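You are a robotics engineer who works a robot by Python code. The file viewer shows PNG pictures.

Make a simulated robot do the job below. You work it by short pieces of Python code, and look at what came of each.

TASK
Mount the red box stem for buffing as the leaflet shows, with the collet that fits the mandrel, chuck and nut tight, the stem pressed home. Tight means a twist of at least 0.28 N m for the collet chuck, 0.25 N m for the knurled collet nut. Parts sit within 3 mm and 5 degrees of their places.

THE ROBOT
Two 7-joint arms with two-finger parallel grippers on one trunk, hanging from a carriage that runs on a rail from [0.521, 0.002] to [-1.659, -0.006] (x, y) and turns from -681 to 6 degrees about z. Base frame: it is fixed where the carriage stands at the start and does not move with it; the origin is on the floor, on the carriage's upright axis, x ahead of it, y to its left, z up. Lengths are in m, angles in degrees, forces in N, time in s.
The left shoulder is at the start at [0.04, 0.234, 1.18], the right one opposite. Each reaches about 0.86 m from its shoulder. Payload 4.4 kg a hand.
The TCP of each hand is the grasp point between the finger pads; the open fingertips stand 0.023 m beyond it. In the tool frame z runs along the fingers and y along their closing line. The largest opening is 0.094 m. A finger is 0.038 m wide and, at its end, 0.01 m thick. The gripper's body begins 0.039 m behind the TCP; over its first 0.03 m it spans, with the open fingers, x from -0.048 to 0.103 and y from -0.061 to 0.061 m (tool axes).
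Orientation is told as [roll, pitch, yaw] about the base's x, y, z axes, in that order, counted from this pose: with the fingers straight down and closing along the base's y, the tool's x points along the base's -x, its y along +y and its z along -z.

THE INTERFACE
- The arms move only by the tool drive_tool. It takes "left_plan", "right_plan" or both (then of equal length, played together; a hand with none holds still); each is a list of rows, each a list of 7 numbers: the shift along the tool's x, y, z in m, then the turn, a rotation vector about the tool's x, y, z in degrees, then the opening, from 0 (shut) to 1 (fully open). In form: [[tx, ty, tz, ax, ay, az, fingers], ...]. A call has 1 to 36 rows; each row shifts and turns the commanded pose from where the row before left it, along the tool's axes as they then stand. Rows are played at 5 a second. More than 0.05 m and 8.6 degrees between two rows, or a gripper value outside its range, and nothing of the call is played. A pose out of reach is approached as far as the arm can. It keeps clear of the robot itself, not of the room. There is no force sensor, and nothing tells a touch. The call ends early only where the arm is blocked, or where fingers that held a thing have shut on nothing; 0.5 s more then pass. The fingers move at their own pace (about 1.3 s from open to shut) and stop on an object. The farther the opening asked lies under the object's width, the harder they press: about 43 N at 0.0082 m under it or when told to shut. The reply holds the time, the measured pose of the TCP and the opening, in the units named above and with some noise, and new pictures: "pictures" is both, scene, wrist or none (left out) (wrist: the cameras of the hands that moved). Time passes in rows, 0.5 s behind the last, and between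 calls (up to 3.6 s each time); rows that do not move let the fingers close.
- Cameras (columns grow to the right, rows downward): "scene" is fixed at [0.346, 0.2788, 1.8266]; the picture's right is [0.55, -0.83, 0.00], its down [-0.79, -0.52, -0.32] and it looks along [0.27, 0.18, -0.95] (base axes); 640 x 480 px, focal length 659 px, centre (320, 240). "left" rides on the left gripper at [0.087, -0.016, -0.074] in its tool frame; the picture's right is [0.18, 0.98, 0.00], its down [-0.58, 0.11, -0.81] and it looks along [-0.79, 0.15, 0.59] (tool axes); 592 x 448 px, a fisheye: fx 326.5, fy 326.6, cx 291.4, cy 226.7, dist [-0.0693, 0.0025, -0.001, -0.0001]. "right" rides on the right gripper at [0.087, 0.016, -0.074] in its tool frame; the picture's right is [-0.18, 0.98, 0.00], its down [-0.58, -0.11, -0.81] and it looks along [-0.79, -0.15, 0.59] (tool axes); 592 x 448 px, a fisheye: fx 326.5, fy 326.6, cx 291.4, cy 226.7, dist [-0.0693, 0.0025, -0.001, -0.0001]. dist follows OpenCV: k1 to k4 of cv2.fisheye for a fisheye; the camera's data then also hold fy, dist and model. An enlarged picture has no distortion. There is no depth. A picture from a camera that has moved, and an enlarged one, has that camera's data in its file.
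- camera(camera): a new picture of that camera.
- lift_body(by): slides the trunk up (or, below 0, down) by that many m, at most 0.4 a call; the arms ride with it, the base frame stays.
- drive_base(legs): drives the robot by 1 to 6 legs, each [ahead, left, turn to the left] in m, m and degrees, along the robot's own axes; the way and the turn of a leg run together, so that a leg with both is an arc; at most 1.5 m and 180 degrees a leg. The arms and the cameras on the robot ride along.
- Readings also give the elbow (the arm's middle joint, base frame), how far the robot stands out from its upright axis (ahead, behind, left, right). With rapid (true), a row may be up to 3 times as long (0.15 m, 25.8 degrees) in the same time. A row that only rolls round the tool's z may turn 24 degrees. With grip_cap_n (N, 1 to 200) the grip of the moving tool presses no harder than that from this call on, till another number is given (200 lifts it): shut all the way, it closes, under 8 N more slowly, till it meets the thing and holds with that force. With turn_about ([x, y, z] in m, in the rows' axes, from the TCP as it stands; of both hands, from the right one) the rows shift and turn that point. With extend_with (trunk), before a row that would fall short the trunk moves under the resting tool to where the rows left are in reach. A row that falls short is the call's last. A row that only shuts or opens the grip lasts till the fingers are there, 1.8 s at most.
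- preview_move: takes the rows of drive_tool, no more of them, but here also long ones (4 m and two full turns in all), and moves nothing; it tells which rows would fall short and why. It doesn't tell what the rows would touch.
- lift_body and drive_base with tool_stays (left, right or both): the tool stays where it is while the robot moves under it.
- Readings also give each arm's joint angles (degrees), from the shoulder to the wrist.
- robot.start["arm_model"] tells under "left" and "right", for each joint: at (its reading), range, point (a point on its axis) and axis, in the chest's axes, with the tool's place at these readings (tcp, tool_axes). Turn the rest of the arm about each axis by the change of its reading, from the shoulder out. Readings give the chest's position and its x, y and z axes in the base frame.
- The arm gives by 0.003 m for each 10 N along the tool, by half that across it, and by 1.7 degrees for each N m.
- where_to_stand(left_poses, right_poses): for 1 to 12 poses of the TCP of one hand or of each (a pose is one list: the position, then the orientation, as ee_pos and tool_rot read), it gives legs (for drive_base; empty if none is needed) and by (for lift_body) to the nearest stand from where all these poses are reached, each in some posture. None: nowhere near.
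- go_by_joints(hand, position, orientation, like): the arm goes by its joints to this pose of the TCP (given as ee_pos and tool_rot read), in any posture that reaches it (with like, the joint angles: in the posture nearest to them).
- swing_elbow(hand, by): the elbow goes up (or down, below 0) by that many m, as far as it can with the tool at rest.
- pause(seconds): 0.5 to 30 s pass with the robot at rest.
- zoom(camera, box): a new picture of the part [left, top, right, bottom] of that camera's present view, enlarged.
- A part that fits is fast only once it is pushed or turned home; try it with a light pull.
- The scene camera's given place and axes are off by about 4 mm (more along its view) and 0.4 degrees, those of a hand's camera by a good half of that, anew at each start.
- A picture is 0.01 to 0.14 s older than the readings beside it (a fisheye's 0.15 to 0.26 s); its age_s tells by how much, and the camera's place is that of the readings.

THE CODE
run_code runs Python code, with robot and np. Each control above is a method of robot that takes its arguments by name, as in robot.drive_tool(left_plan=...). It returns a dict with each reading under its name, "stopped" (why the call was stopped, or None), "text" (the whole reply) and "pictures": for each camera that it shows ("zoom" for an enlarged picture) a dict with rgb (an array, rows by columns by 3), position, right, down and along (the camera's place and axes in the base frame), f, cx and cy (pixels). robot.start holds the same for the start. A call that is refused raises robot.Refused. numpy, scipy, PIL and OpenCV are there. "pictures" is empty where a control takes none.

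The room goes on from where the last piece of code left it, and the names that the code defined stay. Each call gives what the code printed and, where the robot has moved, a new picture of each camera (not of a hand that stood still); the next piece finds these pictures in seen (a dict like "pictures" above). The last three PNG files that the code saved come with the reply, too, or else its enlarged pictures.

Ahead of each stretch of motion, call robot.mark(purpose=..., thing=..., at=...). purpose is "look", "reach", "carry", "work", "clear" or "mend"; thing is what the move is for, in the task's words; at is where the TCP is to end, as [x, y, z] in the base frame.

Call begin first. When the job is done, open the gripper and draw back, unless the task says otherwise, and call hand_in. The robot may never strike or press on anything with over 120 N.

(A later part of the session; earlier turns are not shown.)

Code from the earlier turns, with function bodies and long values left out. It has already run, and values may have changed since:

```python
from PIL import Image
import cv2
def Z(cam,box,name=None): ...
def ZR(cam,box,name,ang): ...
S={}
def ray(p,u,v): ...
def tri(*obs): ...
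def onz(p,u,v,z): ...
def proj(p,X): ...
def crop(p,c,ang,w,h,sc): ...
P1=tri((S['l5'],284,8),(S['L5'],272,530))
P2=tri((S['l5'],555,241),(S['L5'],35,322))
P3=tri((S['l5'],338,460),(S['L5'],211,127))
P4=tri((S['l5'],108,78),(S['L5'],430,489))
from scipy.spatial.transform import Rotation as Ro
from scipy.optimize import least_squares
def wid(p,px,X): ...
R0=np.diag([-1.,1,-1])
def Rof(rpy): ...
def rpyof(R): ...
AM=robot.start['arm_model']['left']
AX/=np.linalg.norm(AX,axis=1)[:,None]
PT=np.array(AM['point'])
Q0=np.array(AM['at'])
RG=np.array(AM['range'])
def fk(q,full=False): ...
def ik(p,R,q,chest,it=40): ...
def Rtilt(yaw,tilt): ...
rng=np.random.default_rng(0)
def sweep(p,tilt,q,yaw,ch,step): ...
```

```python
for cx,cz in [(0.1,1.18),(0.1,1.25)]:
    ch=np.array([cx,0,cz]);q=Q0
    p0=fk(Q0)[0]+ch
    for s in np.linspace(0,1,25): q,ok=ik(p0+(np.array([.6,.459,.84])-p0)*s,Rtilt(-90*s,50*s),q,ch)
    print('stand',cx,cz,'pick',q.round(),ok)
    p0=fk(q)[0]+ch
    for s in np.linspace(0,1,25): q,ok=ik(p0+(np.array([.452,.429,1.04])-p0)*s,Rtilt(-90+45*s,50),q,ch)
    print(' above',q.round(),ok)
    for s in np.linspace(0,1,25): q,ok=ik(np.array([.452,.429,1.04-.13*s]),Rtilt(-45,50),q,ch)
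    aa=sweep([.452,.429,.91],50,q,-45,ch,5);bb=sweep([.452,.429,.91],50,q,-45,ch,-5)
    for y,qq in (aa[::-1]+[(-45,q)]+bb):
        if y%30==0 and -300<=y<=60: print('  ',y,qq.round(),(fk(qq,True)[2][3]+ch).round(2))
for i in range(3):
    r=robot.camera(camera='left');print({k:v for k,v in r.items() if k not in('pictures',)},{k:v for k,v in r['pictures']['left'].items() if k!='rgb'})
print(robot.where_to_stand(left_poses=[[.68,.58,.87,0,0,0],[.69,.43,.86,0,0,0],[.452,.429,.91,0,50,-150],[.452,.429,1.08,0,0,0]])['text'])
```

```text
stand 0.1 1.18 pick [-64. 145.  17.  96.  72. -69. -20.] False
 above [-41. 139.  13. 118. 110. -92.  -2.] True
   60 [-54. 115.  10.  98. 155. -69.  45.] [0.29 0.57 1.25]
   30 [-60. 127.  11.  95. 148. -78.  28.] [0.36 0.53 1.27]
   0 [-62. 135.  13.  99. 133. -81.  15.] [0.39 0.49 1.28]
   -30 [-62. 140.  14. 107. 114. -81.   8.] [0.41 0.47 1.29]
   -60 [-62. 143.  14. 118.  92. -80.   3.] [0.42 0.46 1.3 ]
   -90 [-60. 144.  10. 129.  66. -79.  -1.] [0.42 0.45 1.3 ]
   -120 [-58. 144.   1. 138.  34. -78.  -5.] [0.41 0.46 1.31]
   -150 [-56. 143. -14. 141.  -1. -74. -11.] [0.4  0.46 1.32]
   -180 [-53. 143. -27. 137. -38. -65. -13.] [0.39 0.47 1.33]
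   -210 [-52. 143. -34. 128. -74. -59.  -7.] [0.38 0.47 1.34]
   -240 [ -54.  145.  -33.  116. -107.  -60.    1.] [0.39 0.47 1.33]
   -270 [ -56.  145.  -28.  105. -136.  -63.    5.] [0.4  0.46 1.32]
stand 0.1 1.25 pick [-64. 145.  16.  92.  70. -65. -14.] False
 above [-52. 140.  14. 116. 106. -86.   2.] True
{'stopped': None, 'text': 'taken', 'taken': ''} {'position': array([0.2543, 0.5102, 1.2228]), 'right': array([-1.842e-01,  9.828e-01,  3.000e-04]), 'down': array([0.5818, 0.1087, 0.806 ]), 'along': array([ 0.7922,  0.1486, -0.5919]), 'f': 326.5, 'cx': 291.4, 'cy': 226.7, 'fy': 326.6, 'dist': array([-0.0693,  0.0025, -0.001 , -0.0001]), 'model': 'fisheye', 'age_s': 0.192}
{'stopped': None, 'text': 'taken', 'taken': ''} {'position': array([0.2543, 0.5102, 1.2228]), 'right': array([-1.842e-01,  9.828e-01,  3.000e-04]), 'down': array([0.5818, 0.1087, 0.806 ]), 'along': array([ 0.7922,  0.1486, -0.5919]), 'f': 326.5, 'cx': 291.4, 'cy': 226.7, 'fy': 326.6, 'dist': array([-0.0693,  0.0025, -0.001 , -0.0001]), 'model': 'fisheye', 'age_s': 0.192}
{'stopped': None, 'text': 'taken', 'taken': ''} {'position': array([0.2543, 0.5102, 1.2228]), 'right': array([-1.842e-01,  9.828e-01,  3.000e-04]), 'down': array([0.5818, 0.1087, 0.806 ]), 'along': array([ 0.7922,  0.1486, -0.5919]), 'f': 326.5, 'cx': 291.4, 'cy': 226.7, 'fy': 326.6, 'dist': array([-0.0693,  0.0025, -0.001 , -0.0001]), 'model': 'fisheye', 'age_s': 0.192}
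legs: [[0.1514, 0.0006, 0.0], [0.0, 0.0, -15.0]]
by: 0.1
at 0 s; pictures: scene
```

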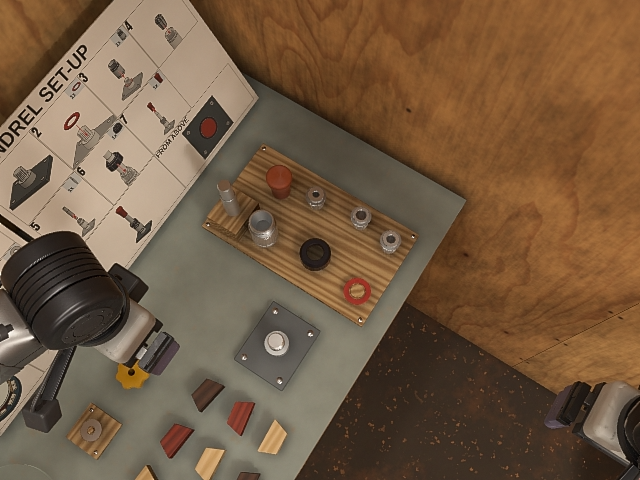

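```python
CMD={'p':np.array([0.3413,0.5272,1.1472]),'R':Rof([0,0,0]),'g':1.0}
def row(p0,Ra,p1,Rb,g):
    return [float(x) for x in np.r_[Ra.T@(np.array(p1)-p0),Ro.from_matrix(Ra.T@Rb).as_rotvec(degrees=True),g]]
def prev(wps,off=(0,0,0)):
    p,R=CMD['p'],CMD['R'];rows=[]
    for w,Rw in wps:
        w=np.array(w)-off;rows.append(row(p,R,w,Rw,CMD['g']));p,R=w,Rw
    return robot.preview_move(left_plan=rows)['text']
for off in [(0.12,0,0),(0.12,0,0.08),(0.15,0,0.1),(0.15,0,0.16)]:
    print(off)
    w=[([.6,.459,.95],Rtilt(-90,50)),([.6,.459,.84],Rtilt(-90,50)),([.6,.459,1.0],Rtilt(-80,50)),([.452,.429,1.04],Rtilt(-40,50)),([.452,.429,.91],Rtilt(-40,50))]+[([.452,.429,.91],Rtilt(y,50)) for y in range(-60,-300,-20)]
    print('  nut',prev(w,off))
    w=[([.452,.429,1.04],Rtilt(-60,50)),([.452,.429,.91],Rtilt(-60,50))]+[([.452,.429,.91],Rtilt(y,50)) for y in range(-40,120,20)]
    print('  nut ccw',prev(w,off))
    w=[([.585,.371,.84],Rtilt(0,0)),([.588,.547,.96],Rtilt(90,0)),([.588,.547,.87],Rtilt(90,0)),([.452,.429,.9],Rtilt(110,0)),([.452,.429,.9],Rtilt(-40,0)),([.452,.429,.9],Rtilt(-190,0)),([.686,.43,.86],Rtilt(-90,0)),([.588,.605,1.0],Rtilt(0,0)),([.68,.58,.87],Rtilt(0,0)),([.452,.429,1.08],Rtilt(0,0))]
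    print('  rest',prev(w,off))
```

```text
(0.12, 0, 0)
  nut every row is in reach
  nut ccw every row is in reach
  rest every row is in reach
(0.12, 0, 0.08)
  nut every row is in reach
  nut ccw every row is in reach
  rest every row is in reach
(0.15, 0, 0.1)
  nut left hand would fall short: row 17 (row 17: joint 1, 5 at its end (1 is at the shoulder); short by 0.001 m and 3.0 degrees; another posture of the arm reaches the last pose; with extend_with the robot looks for a place from which the rows are in reach)
  nut ccw every row is in reach
  rest every row is in reach
(0.15, 0, 0.16)
  nut left hand would fall short: row 16, 17 (row 16: joint 3, 5 at its end (1 is at the shoulder); short by 0.002 m and 17.0 degrees; another posture of the arm reaches the last pose; with extend_with the robot looks for a place from which the rows are in reach)
  nut ccw every row is in reach
  rest every row is in reach
at 0 s; pictures: scene
```

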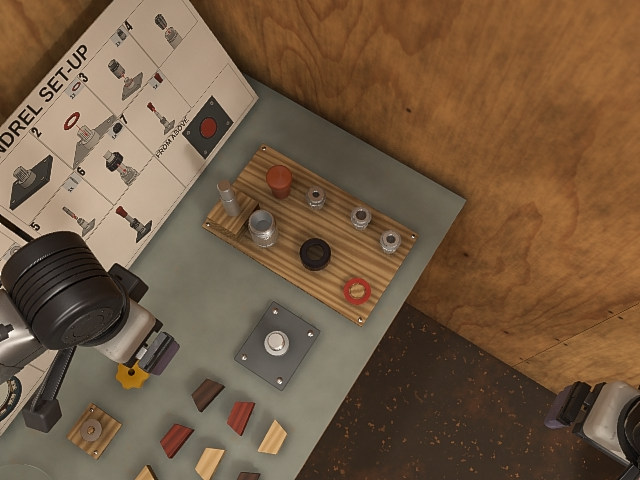

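```python
def fish(p,X):
    d=np.asarray(X,float)-p['position'];c=np.stack([d@p['right'],d@p['down'],d@p['along']],-1)
    r=np.hypot(c[...,0],c[...,1]);th=np.arctan2(r,c[...,2]);k=p['dist']
    td=th*(1+k[0]*th**2+k[1]*th**4+k[2]*th**6+k[3]*th**8)
    return np.stack([p['cx']+p['f']*td*c[...,0]/r,p['cy']+p['fy']*td*c[...,1]/r],-1)
def look(X,rad,cam='left',name=None):
    p=robot.camera(camera=cam)['pictures'][cam]
    c=fish(p,X) if cam!='scene' else proj(p,X)
    h=max(p['f']*rad/np.linalg.norm(np.array(X)-p['position']),20)
    H,W=p['rgb'].shape[:2]
    box=[int(max(0,c[0]-h)),int(max(0,c[1]-h)),int(min(W,c[0]+h)),int(min(H,c[1]+h))]
    if box[2]-box[0]<10 or box[3]-box[1]<10: return None
    return Z(cam,box,name)
def show(r):
    print({k:r[k] for k in ('stopped','time_s','left_ee_pos','left_tool_rot','left_grip_width','left_joint angles','left_elbow','chest position') if k in r})
V={}
V[0]={'sp':look([.452,.429,.82],.07),'nut':look([.6,.459,.83],.05),'chuck':look([.588,.575,.89],.08),'board':S['Lb']}
robot.mark(purpose='reach',thing='red washer',at=[0.461,0.527,1.147])
r=robot.drive_base(legs=[[0.12,0,0]]);print(r['text'])
```

```text
time_s: 1.5
left_ee_pos: [0.4597, 0.5288, 1.1483]
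left_tool_rot: [-0.1, 0.1, 0.1]
left_grip_width: 0.0939
left_joint angles: [30.0, 104.0, -18.5, 113.2, 106.0, -96.2, 18.3]
left_elbow: [0.1414, 0.6001, 1.2618]
right_ee_pos: [0.6354, 0.0568, 1.1638]
right_tool_rot: [0.0, -0.1, 0.1]
right_grip_width: 0.0939
right_joint angles: [95.9, 5.3, -74.0, 80.6, -86.7, 107.2, -103.3]
right_elbow: [0.5312, -0.2393, 1.228]
trunk travel left (down, up): [-0.557, 0.213]
robot x, y, heading: [0.1218, 0.0013, 0.1]
stands out: [0.563, 0.094, 0.673, 0.311]
chest position: [0.1193, 0.0011, 1.1796]
chest axes: [[1.0, 0.0017, 0.0001], [-0.0017, 1.0, -0.0001], [-0.0001, 0.0001, 1.0]]
at 1 s; pictures: scene, right, left, 046_zoom.png, 048_zoom.png, 050_zoom.png
```

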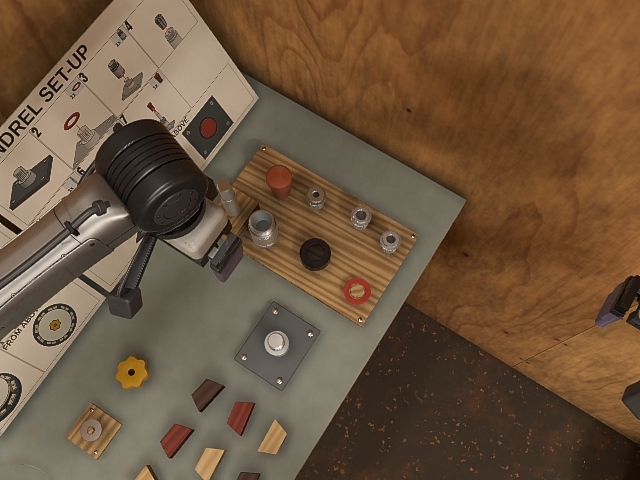

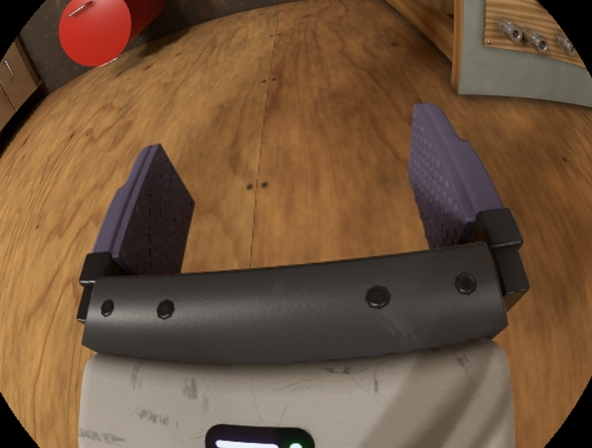

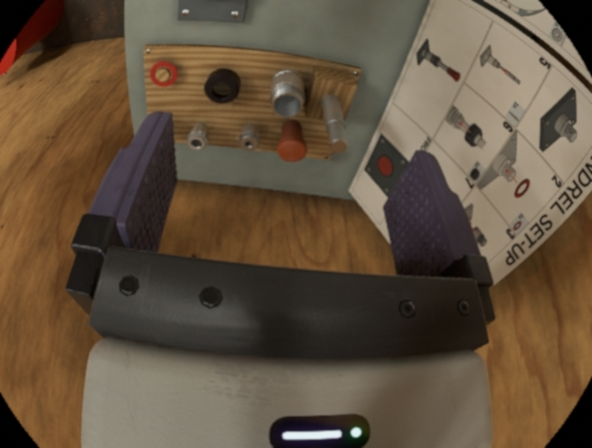

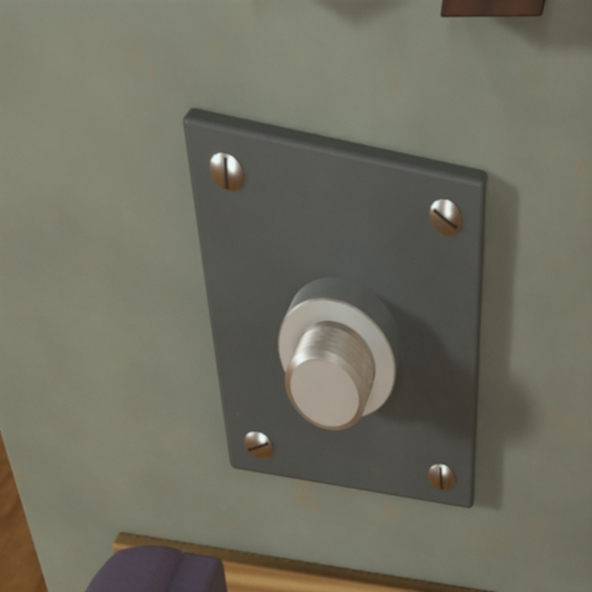

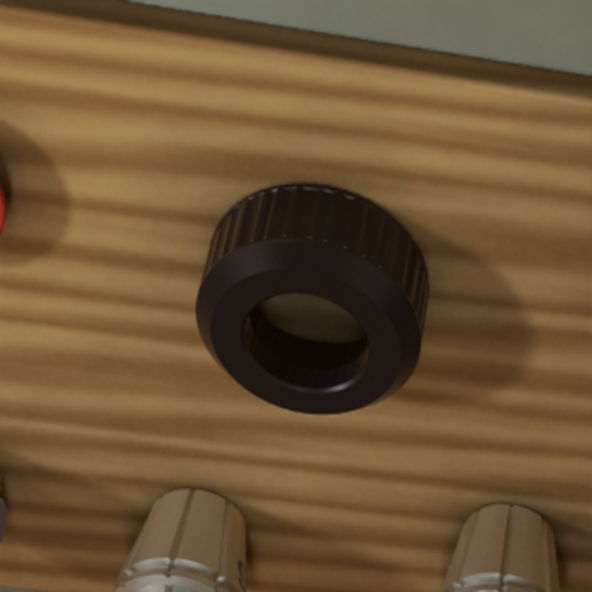

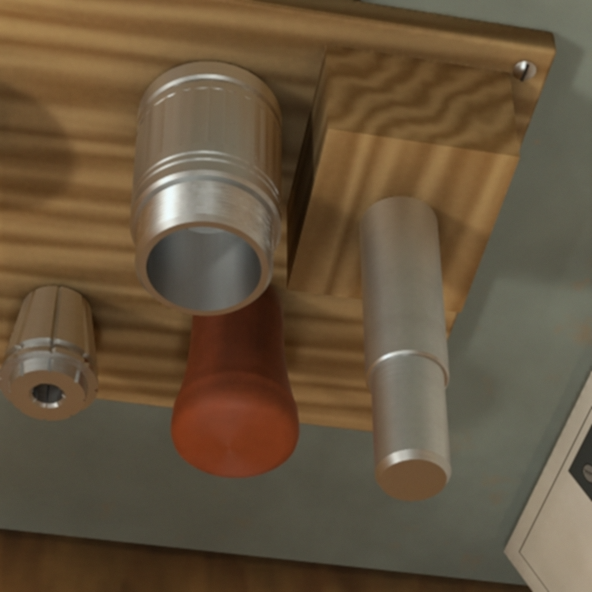

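```python
V[1]={'w':look([.587,.371,.82],.05),'nut':look([.6,.459,.83],.05),'chuck':look([.588,.58,.88],.085),'col':look([.68,.47,.84],.07),'stem':look([.68,.58,.86],.06)}
S['hand1']=Z('scene',[130,170,260,290])
CMD['p']=np.array([0.4598,0.5288,1.1475]);CMD['R']=Rof([0,0,0.1])
LOG=[]
def plan(wps,v=0.045,w=8.0,ease=True):
    # wps: list of (p, (yaw,tilt) or R, g); smooth path through the waypoints from the commanded pose
    P=[CMD['p']];Rs=[CMD['R']];G=[CMD['g']]
    for p,R,g in wps:
        P.append(np.array(p,float));Rs.append(Rtilt(*R) if len(R)==2 else R);G.append(G[-1] if g is None else g)
    rv=[Ro.from_matrix(Rs[i].T@Rs[i+1]).as_rotvec(degrees=True) for i in range(len(wps))]
    T=np.r_[0,np.cumsum([max(np.linalg.norm(P[i+1]-P[i])/v,np.linalg.norm(rv[i])/w,1e-6) for i in range(len(wps))])]
    n=max(1,int(np.ceil(T[-1]+(1.5 if ease else 0))))
    st=np.ones(n)
    if ease and n>=5: st[0]=st[-1]=0.45;st[1]=st[-2]=0.8
    s=np.cumsum(st)/st.sum()*T[-1];out=[]
    for t in s:
        i=min(np.searchsorted(T,t-1e-9)-1,len(wps)-1);i=max(i,0);a=min(1,(t-T[i])/(T[i+1]-T[i]))
        out.append((P[i]+(P[i+1]-P[i])*a,Rs[i]@Ro.from_rotvec(rv[i]*a,degrees=True).as_matrix(),G[i]+(G[i+1]-G[i])*a))
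    return out
def play(poses,quiet=False,**kw):
    for k in range(0,len(poses),36):
        rows=[];p,R=CMD['p'],CMD['R']
        for p1,R1,g in poses[k:k+36]: rows.append(row(p,R,p1,R1,min(1,max(0,g))));p,R=np.array(p1,float),R1
        r=robot.drive_tool(left_plan=rows,**kw)
        CMD.update(p=p,R=R,g=g);LOG.append((dict(CMD),{a:b for a,b in r.items() if a!='pictures'}))
        if r['stopped'] or 'short' in r['text']: print(r['text']);break
    if not quiet: rep(r)
    return r
def dev(r): return (np.array(r['left_ee_pos'])-CMD['p'])*1000,Ro.from_matrix(Rof(r['left_tool_rot'])@CMD['R'].T).as_rotvec(degrees=True)
def rep(r):
    a,b=dev(r);print('t',r['time_s'],'pos',r['left_ee_pos'],r['left_tool_rot'],'dev mm',a.round(1),'deg',b.round(2),'w',r['left_grip_width'],'q',r['left_joint angles'],'chest',r['chest position'])
def go(*wps,v=0.045,w=8.0,ease=True,**kw): return play(plan(wps,v,w,ease),**kw)
robot.mark(purpose='reach',thing='red washer',at=[0.575,0.375,0.91])
r=go(([.575,.375,.91],(0,0),0.68))
V[2]={'w':look([.587,.371,.82],.04,name='a.png'),'nut':look([.6,.459,.83],.045,name='b.png'),'col':look([.685,.41,.84],.08,name='c.png')}
```

```text
t 3.7 pos [0.576, 0.3755, 0.9111] [0.3, 0.0, 0.2] dev mm [1.  0.5 1.1] deg [0.3 0.  0.2] w 0.0652 q [33.8, 57.8, -34.8, 110.8, 66.0, -102.2, 36.9] chest [0.1197, 0.0013, 1.1794]
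at 4 s; pictures: scene, left, a.png, b.png, c.png
```

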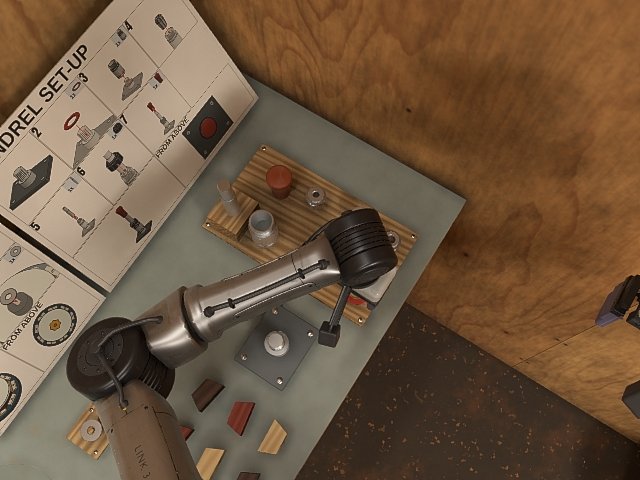

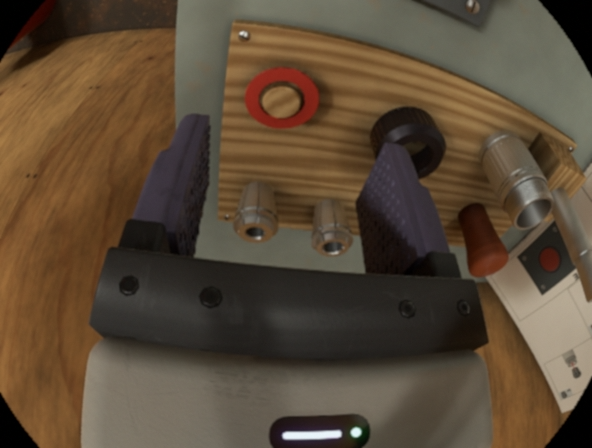

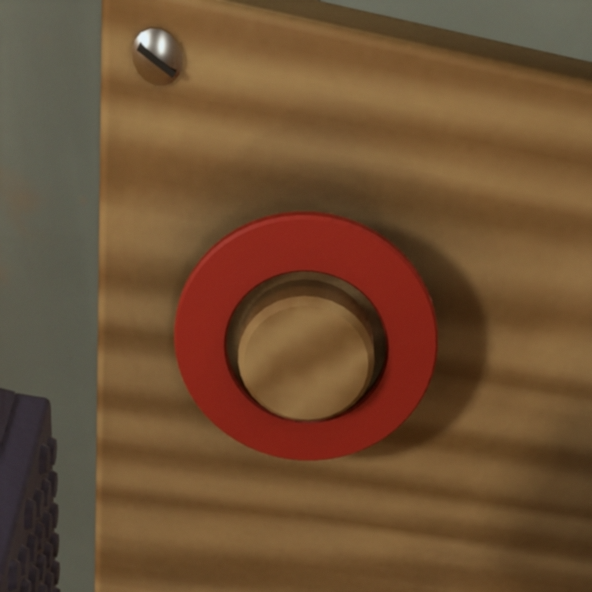

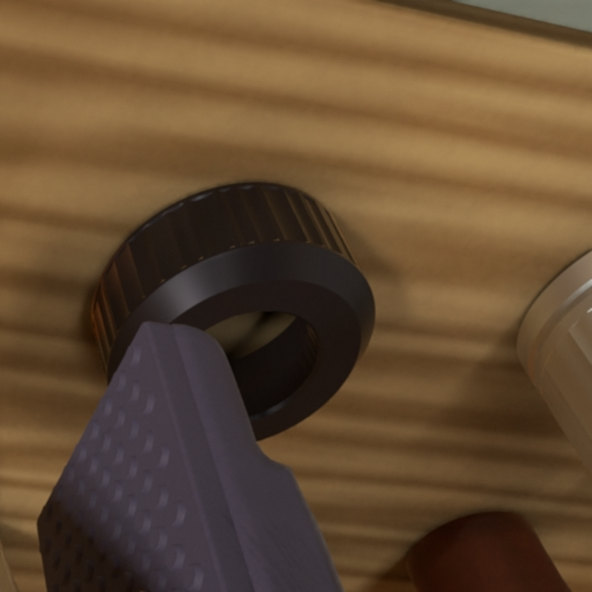

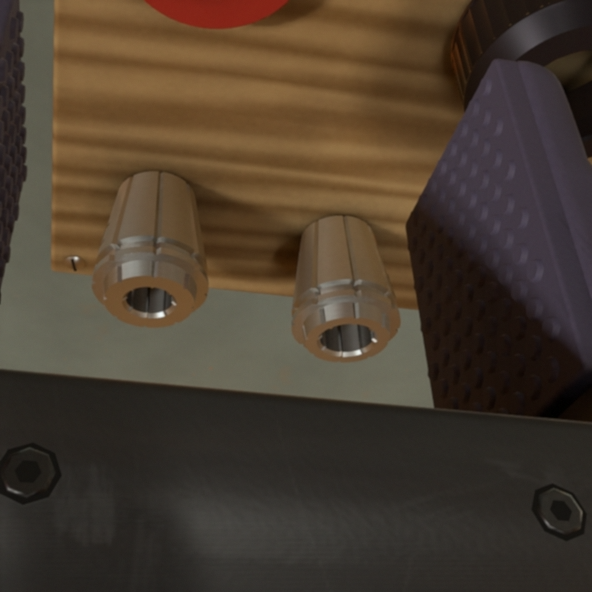

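```python
V[2]['chuck']=Z('left',[470,125,588,240])
V[2]['ps']=Z('left',[440,0,500,35])
def mont(ps,name,cols=3):
    ims=[(p['rgb'] if isinstance(p,dict) else p) for p in ps]
    h=max(i.shape[0] for i in ims);w=max(i.shape[1] for i in ims);w=max(w,600);h=max(h,600) if len(ims)>cols else h
    out=np.zeros((h*((len(ims)+cols-1)//cols),w*min(cols,len(ims)),3),np.uint8)
    for k,i in enumerate(ims): out[(k//cols)*h:(k//cols)*h+i.shape[0],(k%cols)*w:(k%cols)*w+i.shape[1]]=i
    Image.fromarray(out).save(name)
mont([V[1]['w'],V[1]['chuck']],'a.png')
mont([V[1]['col'],V[1]['stem']],'b.png')
mont([V[2]['chuck'],V[2]['ps']],'c.png')
print(V[2]['w']['position'],V[2]['w']['along'],V[1]['w']['position'],V[1]['w']['along'])
```

```text
[0.4894 0.3574 0.9838] [ 0.7926  0.1544 -0.5899] [0.3738 0.5128 1.2217] [ 0.7927  0.151  -0.5906]
at 4 s; pictures: a.png, b.png, c.png
```

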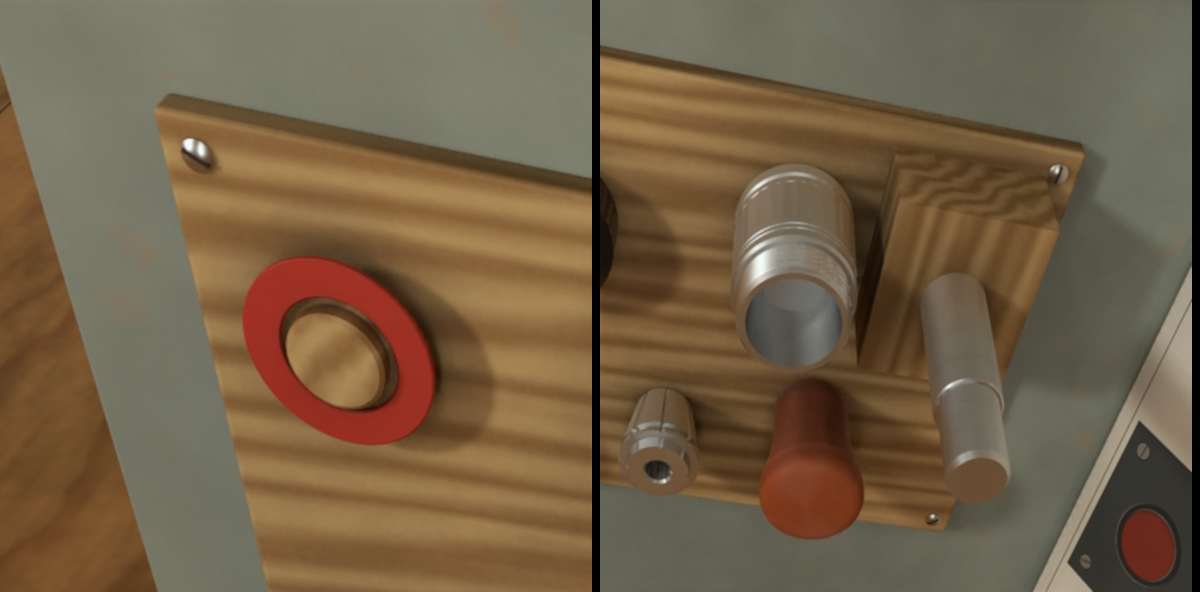

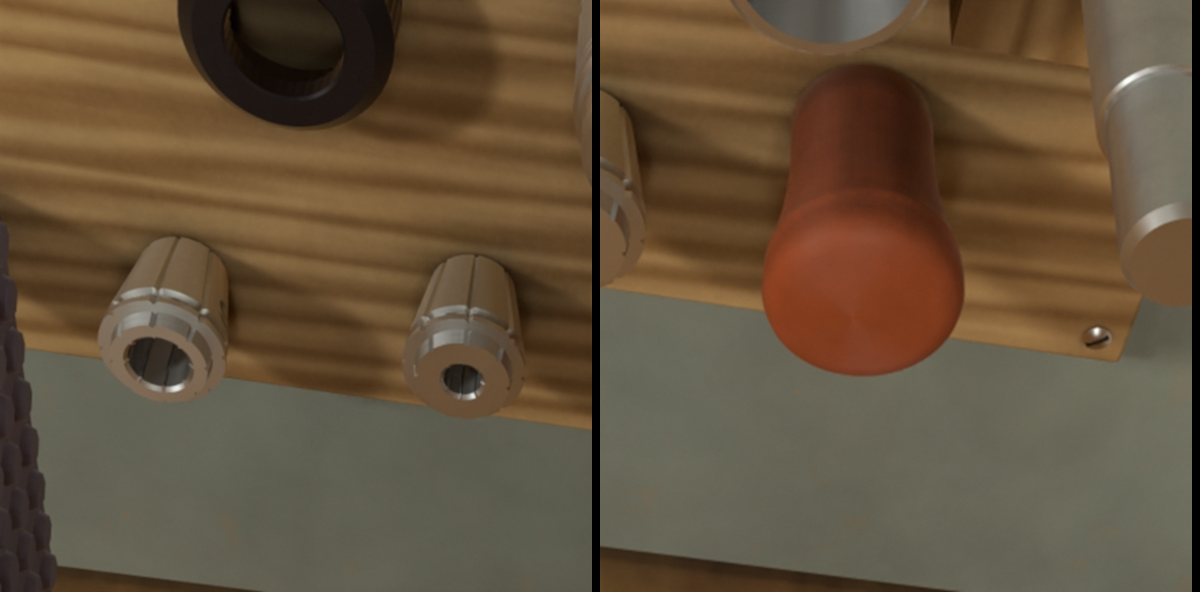

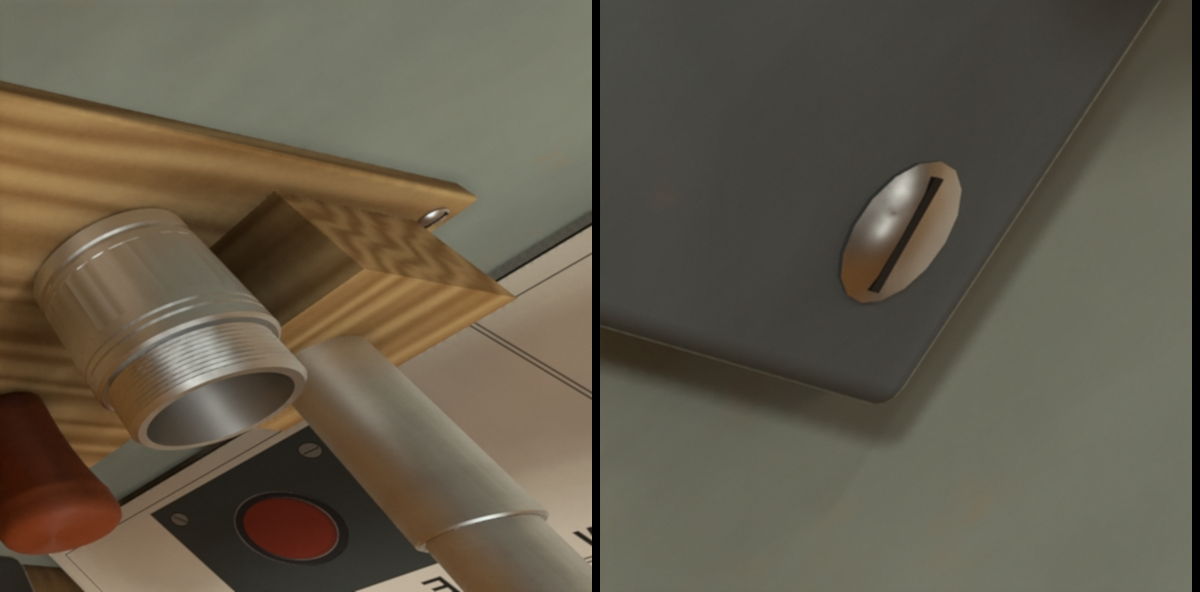

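```python
from scipy.ndimage import map_coordinates, gaussian_filter
def circ(c,a): return np.stack([c[0]+c[3]*np.cos(a),c[1]+c[3]*np.sin(a),np.full_like(a,c[2])],-1)
def cres(p,c,uv):
    d=p['along']+np.outer((uv[:,0]-p['cx'])/p['f'],p['right'])+np.outer((uv[:,1]-p['cy'])/p['f'],p['down'])
    X=p['position']+d*((c[2]-p['position'][2])/d[:,2])[:,None]
    a=np.arctan2(X[:,1]-c[1],X[:,0]-c[0]);q=proj(p,circ(c,a));t=proj(p,circ(c,a+1e-3))-q;t/=np.linalg.norm(t,axis=1)[:,None]
    e=uv-q;return e[:,0]*t[:,1]-e[:,1]*t[:,0]
def snap(p,u,v,z,r,wins=(6,3,2),arc=None,c0=None):
    im=gaussian_filter(p['rgb'].astype(float),(0.8,0.8,0))
    if c0 is None:
        c=np.r_[onz(p,u,v,z),r]
        for _ in range(2):
            q=proj(p,circ(c,np.linspace(0,2*np.pi,100)));m=(q.min(0)+q.max(0))/2;c[:2]+=(onz(p,u,v,z)-onz(p,*m,z))[:2]
    else: c=np.array(c0,float);z=c[2]
    a=np.linspace(0,2*np.pi,60,endpoint=False) if arc is None else np.concatenate([np.radians(np.arange(x,y,5.)) for x,y in arc])
    for w in wins:
        q=proj(p,circ(c,a));t=proj(p,circ(c,a+1e-3))-q;t/=np.linalg.norm(t,axis=1)[:,None];n=np.c_[t[:,1],-t[:,0]]
        s=np.arange(-w,w+.01,.2);pts=q[:,None]+n[:,None]*s[None,:,None]
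        f=lambda P:np.stack([map_coordinates(im[...,k],[P[...,1]-.5,P[...,0]-.5],order=1) for k in range(3)],-1)
        g=np.linalg.norm(f(pts+n[:,None]*.7)-f(pts-n[:,None]*.7),axis=-1);j=g.argmax(1)
        uv=pts[np.arange(len(a)),j];ok=(j>0)&(j<len(s)-1)&(g.max(1)>2.5)&(uv.min(1)>4)&(uv[:,0]<im.shape[1]-4)&(uv[:,1]<im.shape[0]-4);uv=uv[ok]
        x=least_squares(lambda x:cres(p,[x[0],x[1],z,x[2]],uv),c[[0,1,3]],loss='cauchy',f_scale=.7,x_scale=1e-3).x;c=np.array([x[0],x[1],z,x[2]])
    e=cres(p,c,uv);return uv[np.abs(e)<1.2],c
def thumb(p,uv,c=None,sz=290):
    m=(uv.min(0)+uv.max(0))/2;h=np.ptp(uv,axis=0).max()*.7+6;sc=sz/(2*h);im=crop(p,m-.5,0,sz,sz,sc).copy()
    im=(255*(im/255.)**.7).astype(np.uint8)
    for x in uv: cv2.circle(im,tuple(int(round(k)) for k in (x-m)*sc+sz/2),1,(0,255,0),-1)
    return im
def sheet(ims,name,cols=4):
    ims=list(ims)
    while len(ims)%cols and len(ims)>cols: ims.append(ims[0]*0)
    Image.fromarray(np.vstack([np.hstack(ims[i:i+cols]) for i in range(0,len(ims),cols)])).save(name)
OBS=[];F={};TH=[]
def addc(st,p,nm,u,v,z,r,**k):
    uv,c=snap(p,u,v,z,r,**k);OBS.append((st,p,nm,uv));F.setdefault(nm,c);TH.append(thumb(p,uv));print(st,nm,len(uv),c.round(4))
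def addp(st,p,nm,u,v,z=.81): OBS.append((st,p,nm,np.array([[u+.5,v+.5]])));F.setdefault(nm,onz(p,u,v,z))
for st,p,u,v in [('S',S['nutw'],407,309),(1,V[1]['w'],339,351),(2,V[2]['w'],306,338)]: addc(st,p,'wo',u,v,.819,.021)
for st,p,u,v in [('S',S['nutw'],408,307),(1,V[1]['w'],335,360),(2,V[2]['w'],304,358)]: addc(st,p,'peg',u,v,.822,.0105)
for st,p,u,v in [('S',S['mand'],413,288),(0,V[0]['chuck'],204,268),(1,V[1]['chuck'],194,320),(2,V[2]['chuck'],221,407)]: addc(st,p,'chi',u,v,.876,.0162)
for st,p,u,v in [('S',S['col'],356,204),(1,V[1]['col'],161,364),(2,V[2]['col'],347,340)]: addc(st,p,'c16',u,v,.85,.0128,wins=(4,3,2))
for st,p,u,v in [('S',S['mand'],203,88),(0,V[0]['chuck'],413,479),(1,V[1]['chuck'],379,479)]: addc(st,p,'man',u,v,.945,.0088,wins=(4,3,2))
for st,p,u,v in [('S',S['sp'],300,218),(0,V[0]['sp'],324,392)]: addc(st,p,'spt',u,v,.846,.0106,wins=(4,3,2))
sheet(TH,'a.png',5);TH.clear()
addp('S',S['nutw'],'b1',422,453);addp(1,V[1]['w'],'b1',196,156);addp(2,V[2]['w'],'b1',158,59)
addp('S',S['mand'],'b2',111,306);addp(0,V[0]['chuck'],'b2',525,71);addp(1,V[1]['chuck'],'b2',458,173);addp(2,V[2]['chuck'],'b2',434,218)
addp('S',S['stem'],'b3',122,52);addp(1,V[1]['stem'],'b3',498,339)
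addp('S',S['sp'],'p1',297,73);addp(0,V[0]['sp'],'p1',441,478);addp(2,V[2]['ps'],'p1',305,235)
addp('S',S['sp'],'p2',466,182);addp(0,V[0]['sp'],'p2',258,446)
addp('S',S['sp'],'p3',318,409);addp(0,V[0]['sp'],'p3',226,173)
addp('S',S['sp'],'p4',147,296);addp(0,V[0]['sp'],'p4',445,218)
def corr(p,he,st):
    C=np.stack([p['right'],p['down'],p['along']],1);o=p['position']+C@he[:3];C=C@cv2.Rodrigues(he[3:])[0]
    Q=cv2.Rodrigues(st[3:])[0];piv=p['position']+p['along']*.115;o=piv+Q@(o-piv)+st[:3];C=Q@C
    q=dict(p);q.update(position=o,right=C[:,0],down=C[:,1],along=C[:,2]);return q
HE={'L':np.zeros(6),'S':np.zeros(6)};ST={}
def cam(st,p): return corr(p,HE['S'],np.zeros(6)) if st=='S' else corr(p,HE['L'],ST.get(st,np.zeros(6)))
EXTRA=[lambda F:np.array([F['b1'][2]-F['b2'][2],F['b1'][2]-F['b3'][2]]+[F['p1'][2]-F[k][2] for k in('p2','p3','p4')])/2e-4]
def ba(pr=None):
    sts=sorted({o[0] for o in OBS if o[0]!='S'});nms=list(F)
    for s in sts: ST.setdefault(s,np.zeros(6))
    x0=np.concatenate([HE['L'],HE['S']]+[ST[s] for s in sts]+[F[n] for n in nms]);F0={n:F[n].copy() for n in nms}
    def un(x):
        HE['L']=x[:6].copy();HE['S']=x[6:12].copy();k=12
        for s in sts: ST[s]=x[k:k+6].copy();k+=6
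        for n in nms: m=len(F[n]);F[n]=x[k:k+m].copy();k+=m
    def one(o):
        st,p,nm,uv=o;q=cam(st,p)
        return cres(q,F[nm],uv) if len(F[nm])==4 else (proj(q,F[nm])-uv[0])
    def res(x):
        un(x);d=np.radians
        R=[HE['L']/np.r_[[.002]*3,[d(.22)]*3],HE['S']/np.r_[.004,.004,.008,[d(.4)]*3]]+[ST[s]/np.r_[[.0005]*3,[d(.1)]*3] for s in sts]
        for o in OBS:
            e=one(o);R.append(e/np.sqrt(len(e)/8)/.8 if len(e)>2 else e/1.2)
        R+=[f(F) for f in EXTRA]+[(F[n]-F0[n])/.05 for n in nms]
        return np.concatenate(R)
    s=least_squares(res,x0,x_scale=1e-3,loss='soft_l1',f_scale=2,max_nfev=15);un(s.x)
    sd=np.sqrt(np.diag(np.linalg.inv(s.jac.T@s.jac)))
    print('HE',(HE['L'][:3]*1e3).round(1),np.degrees(HE['L'][3:]).round(2),'sd',(sd[:3]*1e3).round(1),np.degrees(sd[3:6]).round(2),'S',(HE['S'][:3]*1e3).round(1),np.degrees(HE['S'][3:]).round(2),'cost',round(s.cost,1))
    print('last stop',(ST[sts[-1]][:3]*1e3).round(1),np.degrees(ST[sts[-1]][3:]).round(2))
    k=12+6*len(sts)
    for n in nms:
        m=len(F[n])
        if pr is None or n in pr: print(n,F[n].round(4),(sd[k:k+m]*1e3).round(1),[(o[0],round(float(np.sqrt(np.mean(one(o)**2))),1)) for o in OBS if o[2]==n])
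        k+=m
ba()
```

```text
S wo 54 [0.592  0.3707 0.819  0.0214]
1 wo 47 [0.5905 0.3704 0.819  0.0218]
2 wo 51 [0.589  0.3716 0.819  0.0218]
S peg 54 [0.5919 0.3706 0.822  0.0107]
1 peg 56 [0.5907 0.3702 0.822  0.0111]
2 peg 50 [0.5893 0.3717 0.822  0.0112]
S chi 60 [0.5907 0.5478 0.876  0.0163]
0 chi 60 [0.5909 0.5476 0.876  0.0165]
1 chi 60 [0.5906 0.5493 0.876  0.0165]
2 chi 48 [0.5888 0.5489 0.876  0.0163]
S c16 55 [0.693  0.4293 0.85   0.0126]
1 c16 49 [0.6928 0.4286 0.85   0.0128]
2 c16 52 [0.6911 0.4295 0.85   0.0127]
S man 58 [0.5883 0.6055 0.945  0.0087]
0 man 56 [0.5904 0.6061 0.945  0.0089]
1 man 51 [0.5893 0.6075 0.945  0.0088]
S spt 57 [0.4543 0.4295 0.846  0.0106]
0 spt 55 [0.4524 0.4289 0.846  0.0107]
HE [-1.8 -0.   3.3] [ 0.06  0.2  -0.13] sd [2.  1.9 2.7] [0.12 0.12 0.14] S [ 0.   0.2 -1.8] [0.   0.   0.22] cost 35.2
last stop [ 0.5 -0.2  1. ] [ 0.05 -0.02  0.09]
wo [0.5914 0.3705 0.8195 0.0216] [2.5 2.2 2.6 0.1] [('S', 0.7), (1, 0.4), (2, 0.4)]
peg [0.5912 0.3705 0.8231 0.011 ] [2.5 2.2 2.5 0. ] [('S', 1.1), (1, 0.4), (2, 0.5)]
chi [0.5913 0.5482 0.875  0.0164] [2.6 2.2 2.5 0.1] [('S', 0.2), (0, 0.2), (1, 0.2), (2, 0.3)]
c16 [0.693  0.4289 0.8497 0.0126] [2.6 2.2 2.5 0.1] [('S', 0.4), (1, 0.5), (2, 0.4)]
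man [0.5888 0.6057 0.945  0.0088] [2.5 2.2 2.4 0.1] [('S', 0.2), (0, 0.2), (1, 0.3)]
spt [0.4538 0.4298 0.8466 0.0106] [2.5 2.2 2.5 0.1] [('S', 0.2), (0, 0.2)]
b1 [0.5575 0.3433 0.8099] [2.5 2.2 2.6] [('S', 0.6), (1, 0.7), (2, 0.7)]
b2 [0.5555 0.6374 0.8098] [2.7 2.3 2.6] [('S', 0.6), (0, 1.1), (1, 0.5), (2, 0.5)]
b3 [0.7199 0.6389 0.8099] [2.9 2.4 2.6] [('S', 0.3), (1, 0.4)]
p1 [0.4966 0.4633 0.8101] [2.5 2.2 2.5] [('S', 1.1), (0, 0.4), (2, 0.3)]
p2 [0.4972 0.3968 0.81  ] [2.5 2.2 2.6] [('S', 0.1), (0, 0.3)]
p3 [0.411  0.3962 0.81  ] [2.5 2.2 2.6] [('S', 0.4), (0, 0.5)]
p4 [0.4105 0.4623 0.81  ] [2.5 2.2 2.6] [('S', 0.6), (0, 0.6)]
at 4 s; pictures: a.png
```

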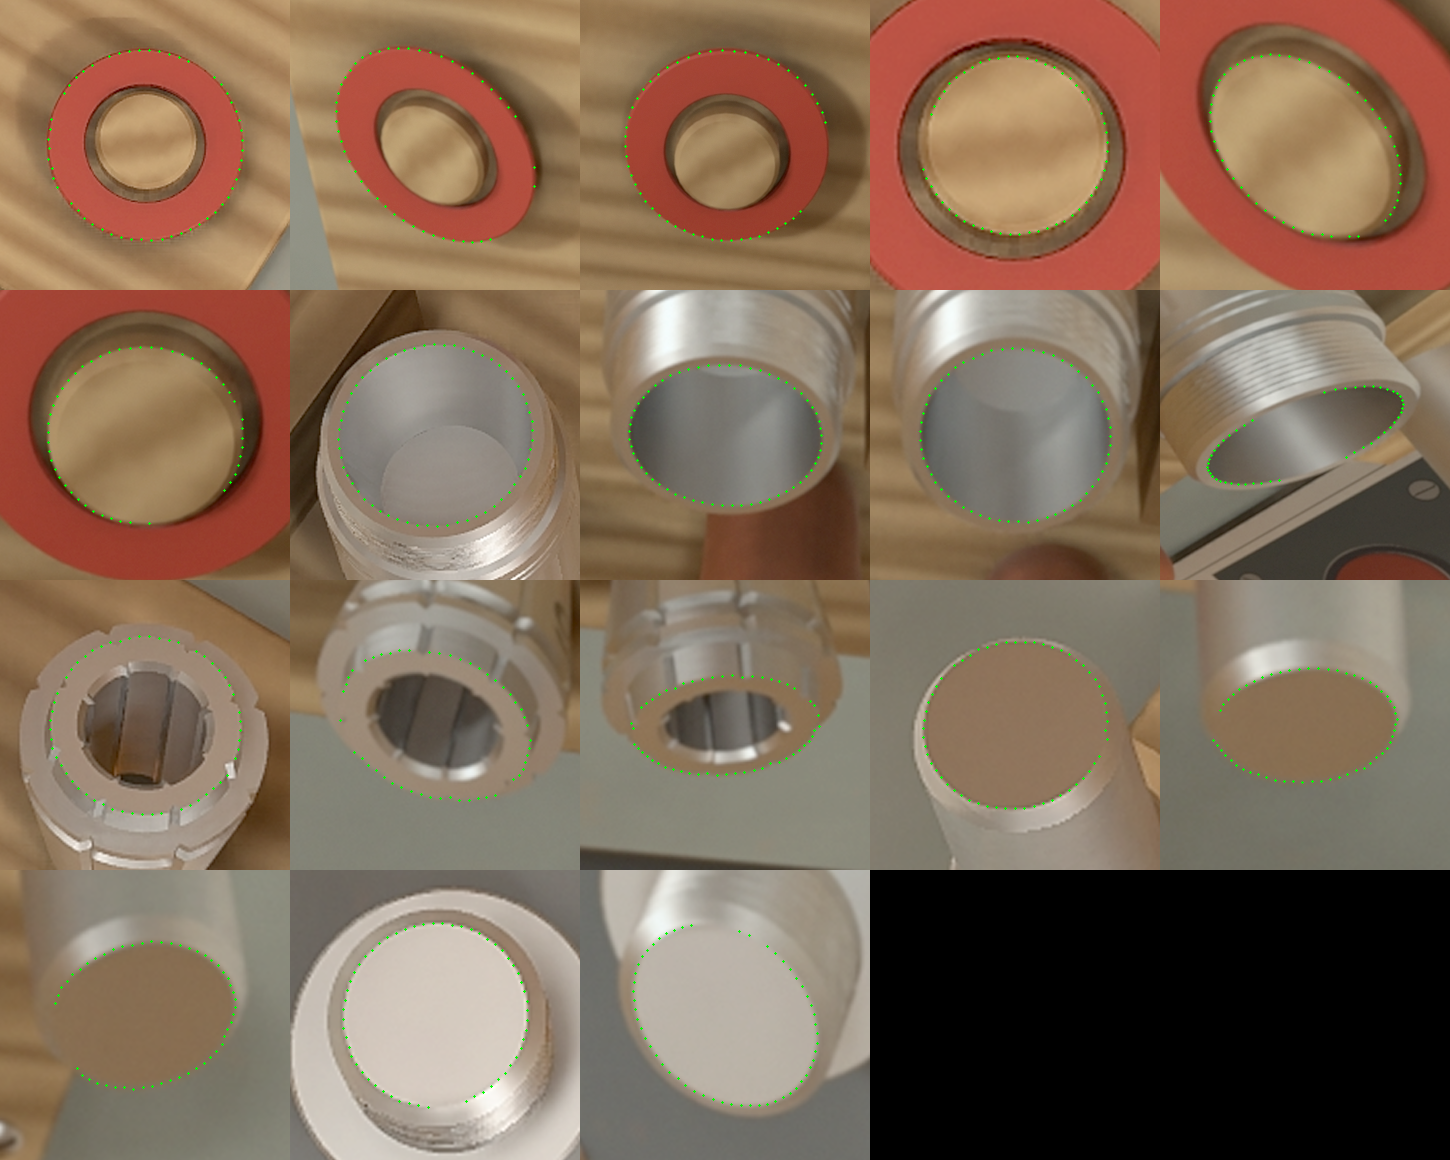

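```python
V[2]['fa']=Z('left',[110,105,250,265],'a.png')
V[2]['fb']=Z('left',[335,135,470,285],'b.png')
V[2]['rail']=Z('left',[85,235,495,375],'c.png')
```

```text
at 4 s; pictures: a.png, b.png, c.png
```

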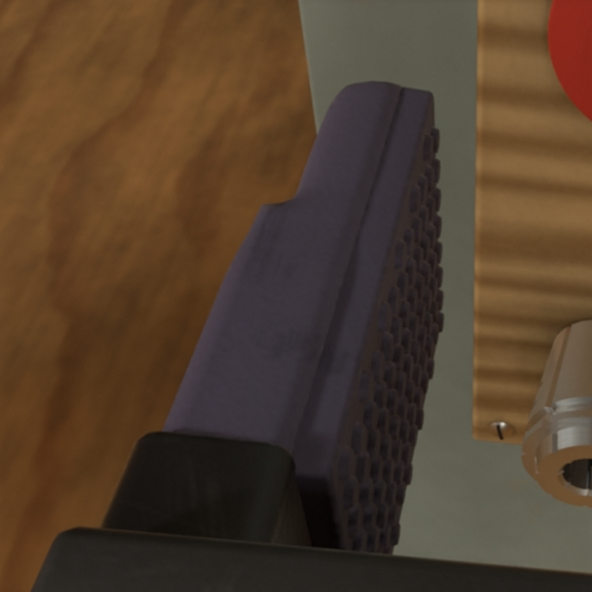

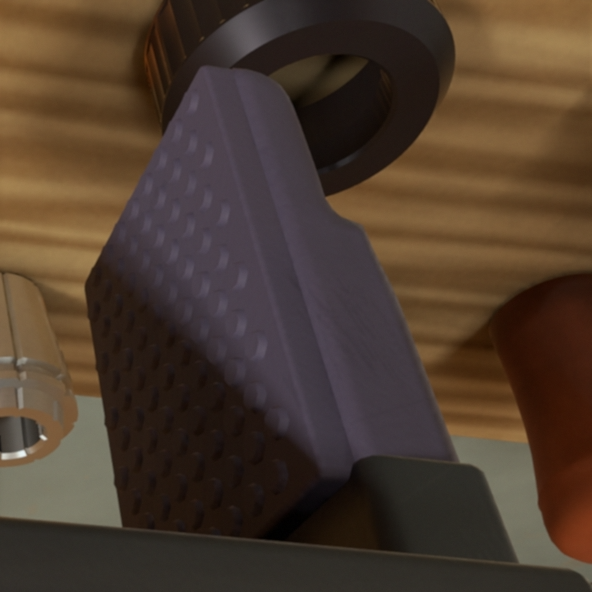

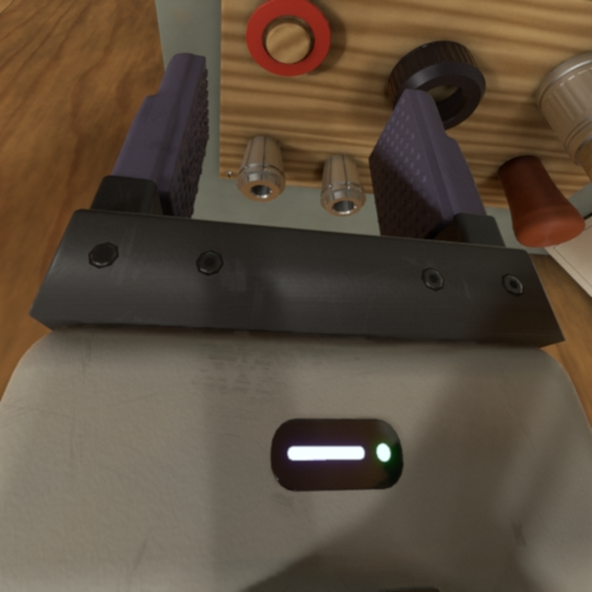

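```python
Cn=Rof([0,0,0]).T@np.stack([V[0]['sp'][k] for k in('right','down','along')],1)
Cn2=Rof([0.3,0,0.2]).T@np.stack([V[2]['w'][k] for k in('right','down','along')],1)
Cn1=Rof([0,0,0.1]).T@np.stack([V[1]['w'][k] for k in('right','down','along')],1)
u_,s_,vt_=np.linalg.svd(Cn+Cn1+Cn2);Cn=u_@vt_;print(Cn.round(4))
On=np.array([.087,-.0165,-.074])
def tcam(p,he=None):
    q=dict(p);q.update(position=On,right=Cn[:,0],down=Cn[:,1],along=Cn[:,2]);return corr(q,HE['L'] if he is None else he,np.zeros(6))
def onax(p,u,v,i,val):
    o,d=ray(p,u,v);return o+d*(val-o[i])/d[i]
for he in (np.r_[0,0,0,HE['L'][3:]],):
    fa,fb,rl=[tcam(V[2][k],he) for k in('fa','fb','rail')]
    print('near a',onax(fa,434,92,2,.023).round(4),'near b',onax(fb,200,66,2,.023).round(4),'far b',onax(fb,85,285,2,.023).round(4),'far a',onax(fa,438,325,2,.023).round(4))
    print('seam a',onax(fa,403,87,2,.023).round(4),'seam b',onax(fb,233,68,2,.023).round(4))
    print('open a',onax(tcam(V[0]['sp'],he),222,557,2,.023).round(4),onax(tcam(V[0]['sp'],he),184,552,2,.023).round(4))
    print('edge b',onax(fb,123,526,1,.0335).round(4),onax(fb,322,478,1,.0335).round(4))
    print('screws',[onax(rl,u,v,0,.029).round(4) for u,v in[(104,255),(209.5,262.5),(433,279.5),(512.5,285)]])
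    print('rail edge',[onax(rl,u,v,2,-.039).round(4) for u,v in[(75,210),(300,230),(528,251)]],'step',[onax(rl,u,v,0,.029).round(4) for u,v in[(30,315),(565,341)]])
mont([S['hand1']],'a.png')
```

```text
[[ 1.848e-01 -5.808e-01 -7.928e-01]
 [ 9.828e-01  1.094e-01  1.489e-01]
 [ 2.000e-04 -8.066e-01  5.911e-01]]
near a [ 0.0184 -0.0332  0.023 ] near b [0.0184 0.0338 0.023 ] far b [-0.0189  0.0342  0.023 ] far a [-0.019  -0.0335  0.023 ]
seam a [ 0.0184 -0.0365  0.023 ] seam b [0.0189 0.0374 0.023 ]
open a [ 0.0185 -0.0477  0.023 ] [ 0.0184 -0.0511  0.023 ]
edge b [-0.0173  0.0335 -0.0147] [ 0.0196  0.0335 -0.0296]
screws [array([ 0.029 , -0.038 , -0.0496]), array([ 0.029 , -0.021 , -0.0496]), array([ 0.029 ,  0.0206, -0.0496]), array([ 0.029 ,  0.0377, -0.0495])]
rail edge [array([ 0.024 , -0.0477, -0.039 ]), array([ 0.0244, -0.0042, -0.039 ]), array([ 0.0245,  0.0495, -0.039 ])] step [array([ 0.029 , -0.0449, -0.0596]), array([ 0.029 ,  0.0445, -0.0595])]
at 4 s; pictures: a.png
```

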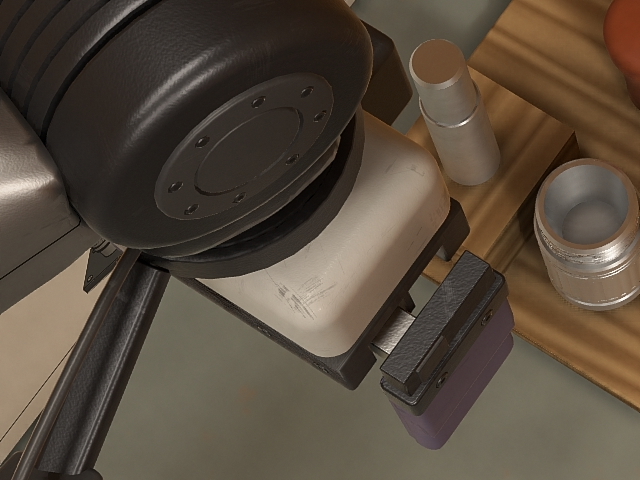

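```python
def fingers(F):
    fa,fb=tcam(V[2]['fa']),tcam(V[2]['fb'])
    P=np.array([onax(fa,434.5,92.5,2,.023),onax(fb,200.5,66.5,2,.023),onax(fb,85.5,285.5,2,.023),onax(fa,438.5,325.5,2,.023)])
    tr=P[0,1]-onax(tcam(V[0]['sp']),222.5,557.5,2,.023)[1]
    return np.array([P[:,0].mean()/3e-4,P[:,1].mean()/4e-4,(P[1,0]-P[2,0]-.0376)/4e-4,(tr-.01435)/2e-4])
EXTRA.append(fingers)
addc(2,V[2]['w'],'wi',306,346,.8195,.0133,wins=(5,3,2),arc=[(100,260)]);addc(1,V[1]['w'],'wi',339,354,.8195,.0133,wins=(4,2),arc=[(60,230)]);addc('S',S['nutw'],'wi',407,308,.8195,.0132,wins=(3,2));TH.clear()
ba()
c2=cam(2,V[2]['w']);c1=cam(1,V[1]['chuck']);cs=cam('S',S['mand']);c2c=cam(2,V[2]['chuck'])
print('block corner',tri((cs,270,365),(c2c,369,270),(c1,297,204)),tri((cs,107,262),(c2c,516,296),(c1,459,228)),'foot',tri((cs,282,401),(c2c,275,193)))
```

```text
2 wi 31 [0.5888 0.3716 0.8195 0.0135]
1 wi 34 [0.5906 0.3703 0.8195 0.0137]
S wi 58 [0.592  0.3709 0.8195 0.0135]
HE [-0.6  0.  -0.1] [0.18 0.29 0.04] sd [0.5 0.4 1. ] [0.11 0.12 0.13] S [ 1.2  2.  -6.2] [ 0.01 -0.22  0.46] cost 29.2
last stop [ 0.1 -0.   0. ] [ 0.07 -0.01  0.01]
wo [0.5876 0.3718 0.8202 0.0216] [1.  0.7 1.1 0.1] [('S', 0.6), (1, 0.4), (2, 0.4)]
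peg [0.5875 0.3718 0.8238 0.011 ] [1.  0.7 1.1 0. ] [('S', 1.1), (1, 0.4), (2, 0.5)]
chi [0.5882 0.5498 0.8761 0.0164] [1.  0.6 1.  0.1] [('S', 0.2), (0, 0.2), (1, 0.2), (2, 0.2)]
c16 [0.6898 0.4299 0.8501 0.0127] [1.1 0.7 1.1 0.1] [('S', 0.3), (1, 0.5), (2, 0.4)]
man [0.5863 0.6074 0.9462 0.0088] [1.1 0.7 1.  0.1] [('S', 0.2), (0, 0.2), (1, 0.2)]
spt [0.4498 0.4314 0.8484 0.0106] [0.9 0.6 1.2 0.1] [('S', 0.2), (0, 0.2)]
b1 [0.5535 0.3447 0.8108] [1.  0.7 1.2] [('S', 0.8), (1, 0.6), (2, 0.8)]
b2 [0.5524 0.6397 0.8108] [1.2 0.8 1.2] [('S', 0.6), (0, 0.7), (1, 0.5), (2, 0.1)]
b3 [0.7173 0.6407 0.8108] [1.5 0.9 1.2] [('S', 0.1), (1, 0.1)]
p1 [0.4929 0.4648 0.8114] [0.9 0.7 1.2] [('S', 0.7), (0, 0.1), (2, 0.1)]
p2 [0.4932 0.3984 0.8114] [1.  0.7 1.2] [('S', 0.2), (0, 0.3)]
p3 [0.407  0.3979 0.8114] [0.9 0.8 1.2] [('S', 0.1), (0, 0.1)]
p4 [0.4066 0.4641 0.8114] [0.9 0.8 1.2] [('S', 0.2), (0, 0.2)]
wi [0.5876 0.3718 0.8206 0.0135] [1.  0.7 1.1 0.1] [(2, 0.4), (1, 0.4), ('S', 0.3)]
block corner (array([0.5543, 0.5783, 0.8499]), [0.0002, 0.0005, 0.0003]) (array([0.5545, 0.6355, 0.8471]), [0.0007, 0.0002, 0.0007]) foot (array([0.5559, 0.5814, 0.809 ]), [0.0003, 0.0003])
at 4 s; pictures: none, as the robot has not moved
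```

```python
def grip(g,**k): return play([(CMD['p'],CMD['R'],g)],**k)
robot.mark(purpose='reach',thing='red washer',at=[0.587,0.372,0.836])
ps=plan([([.587,.3718,.87],(0,0),.6),([.587,.3718,.8358],(0,0),.6)],v=.025)
r=play(ps+[(ps[-1][0],ps[-1][1],0.0)],grip_cap_n=15)
V[3]={'w':look([.5876,.3718,.82],.04,name='a.png')}
```

```text
t 6.7 pos [0.5883, 0.3716, 0.8363] [0.3, -0.1, 0.1] dev mm [ 1.3 -0.2  0.5] deg [ 0.3 -0.1  0.1] w 0.0423 q [30.3, 53.7, -38.4, 103.4, 59.3, -94.8, 33.1] chest [0.1197, 0.0012, 1.1794]
at 7 s; pictures: scene, left, a.png
```

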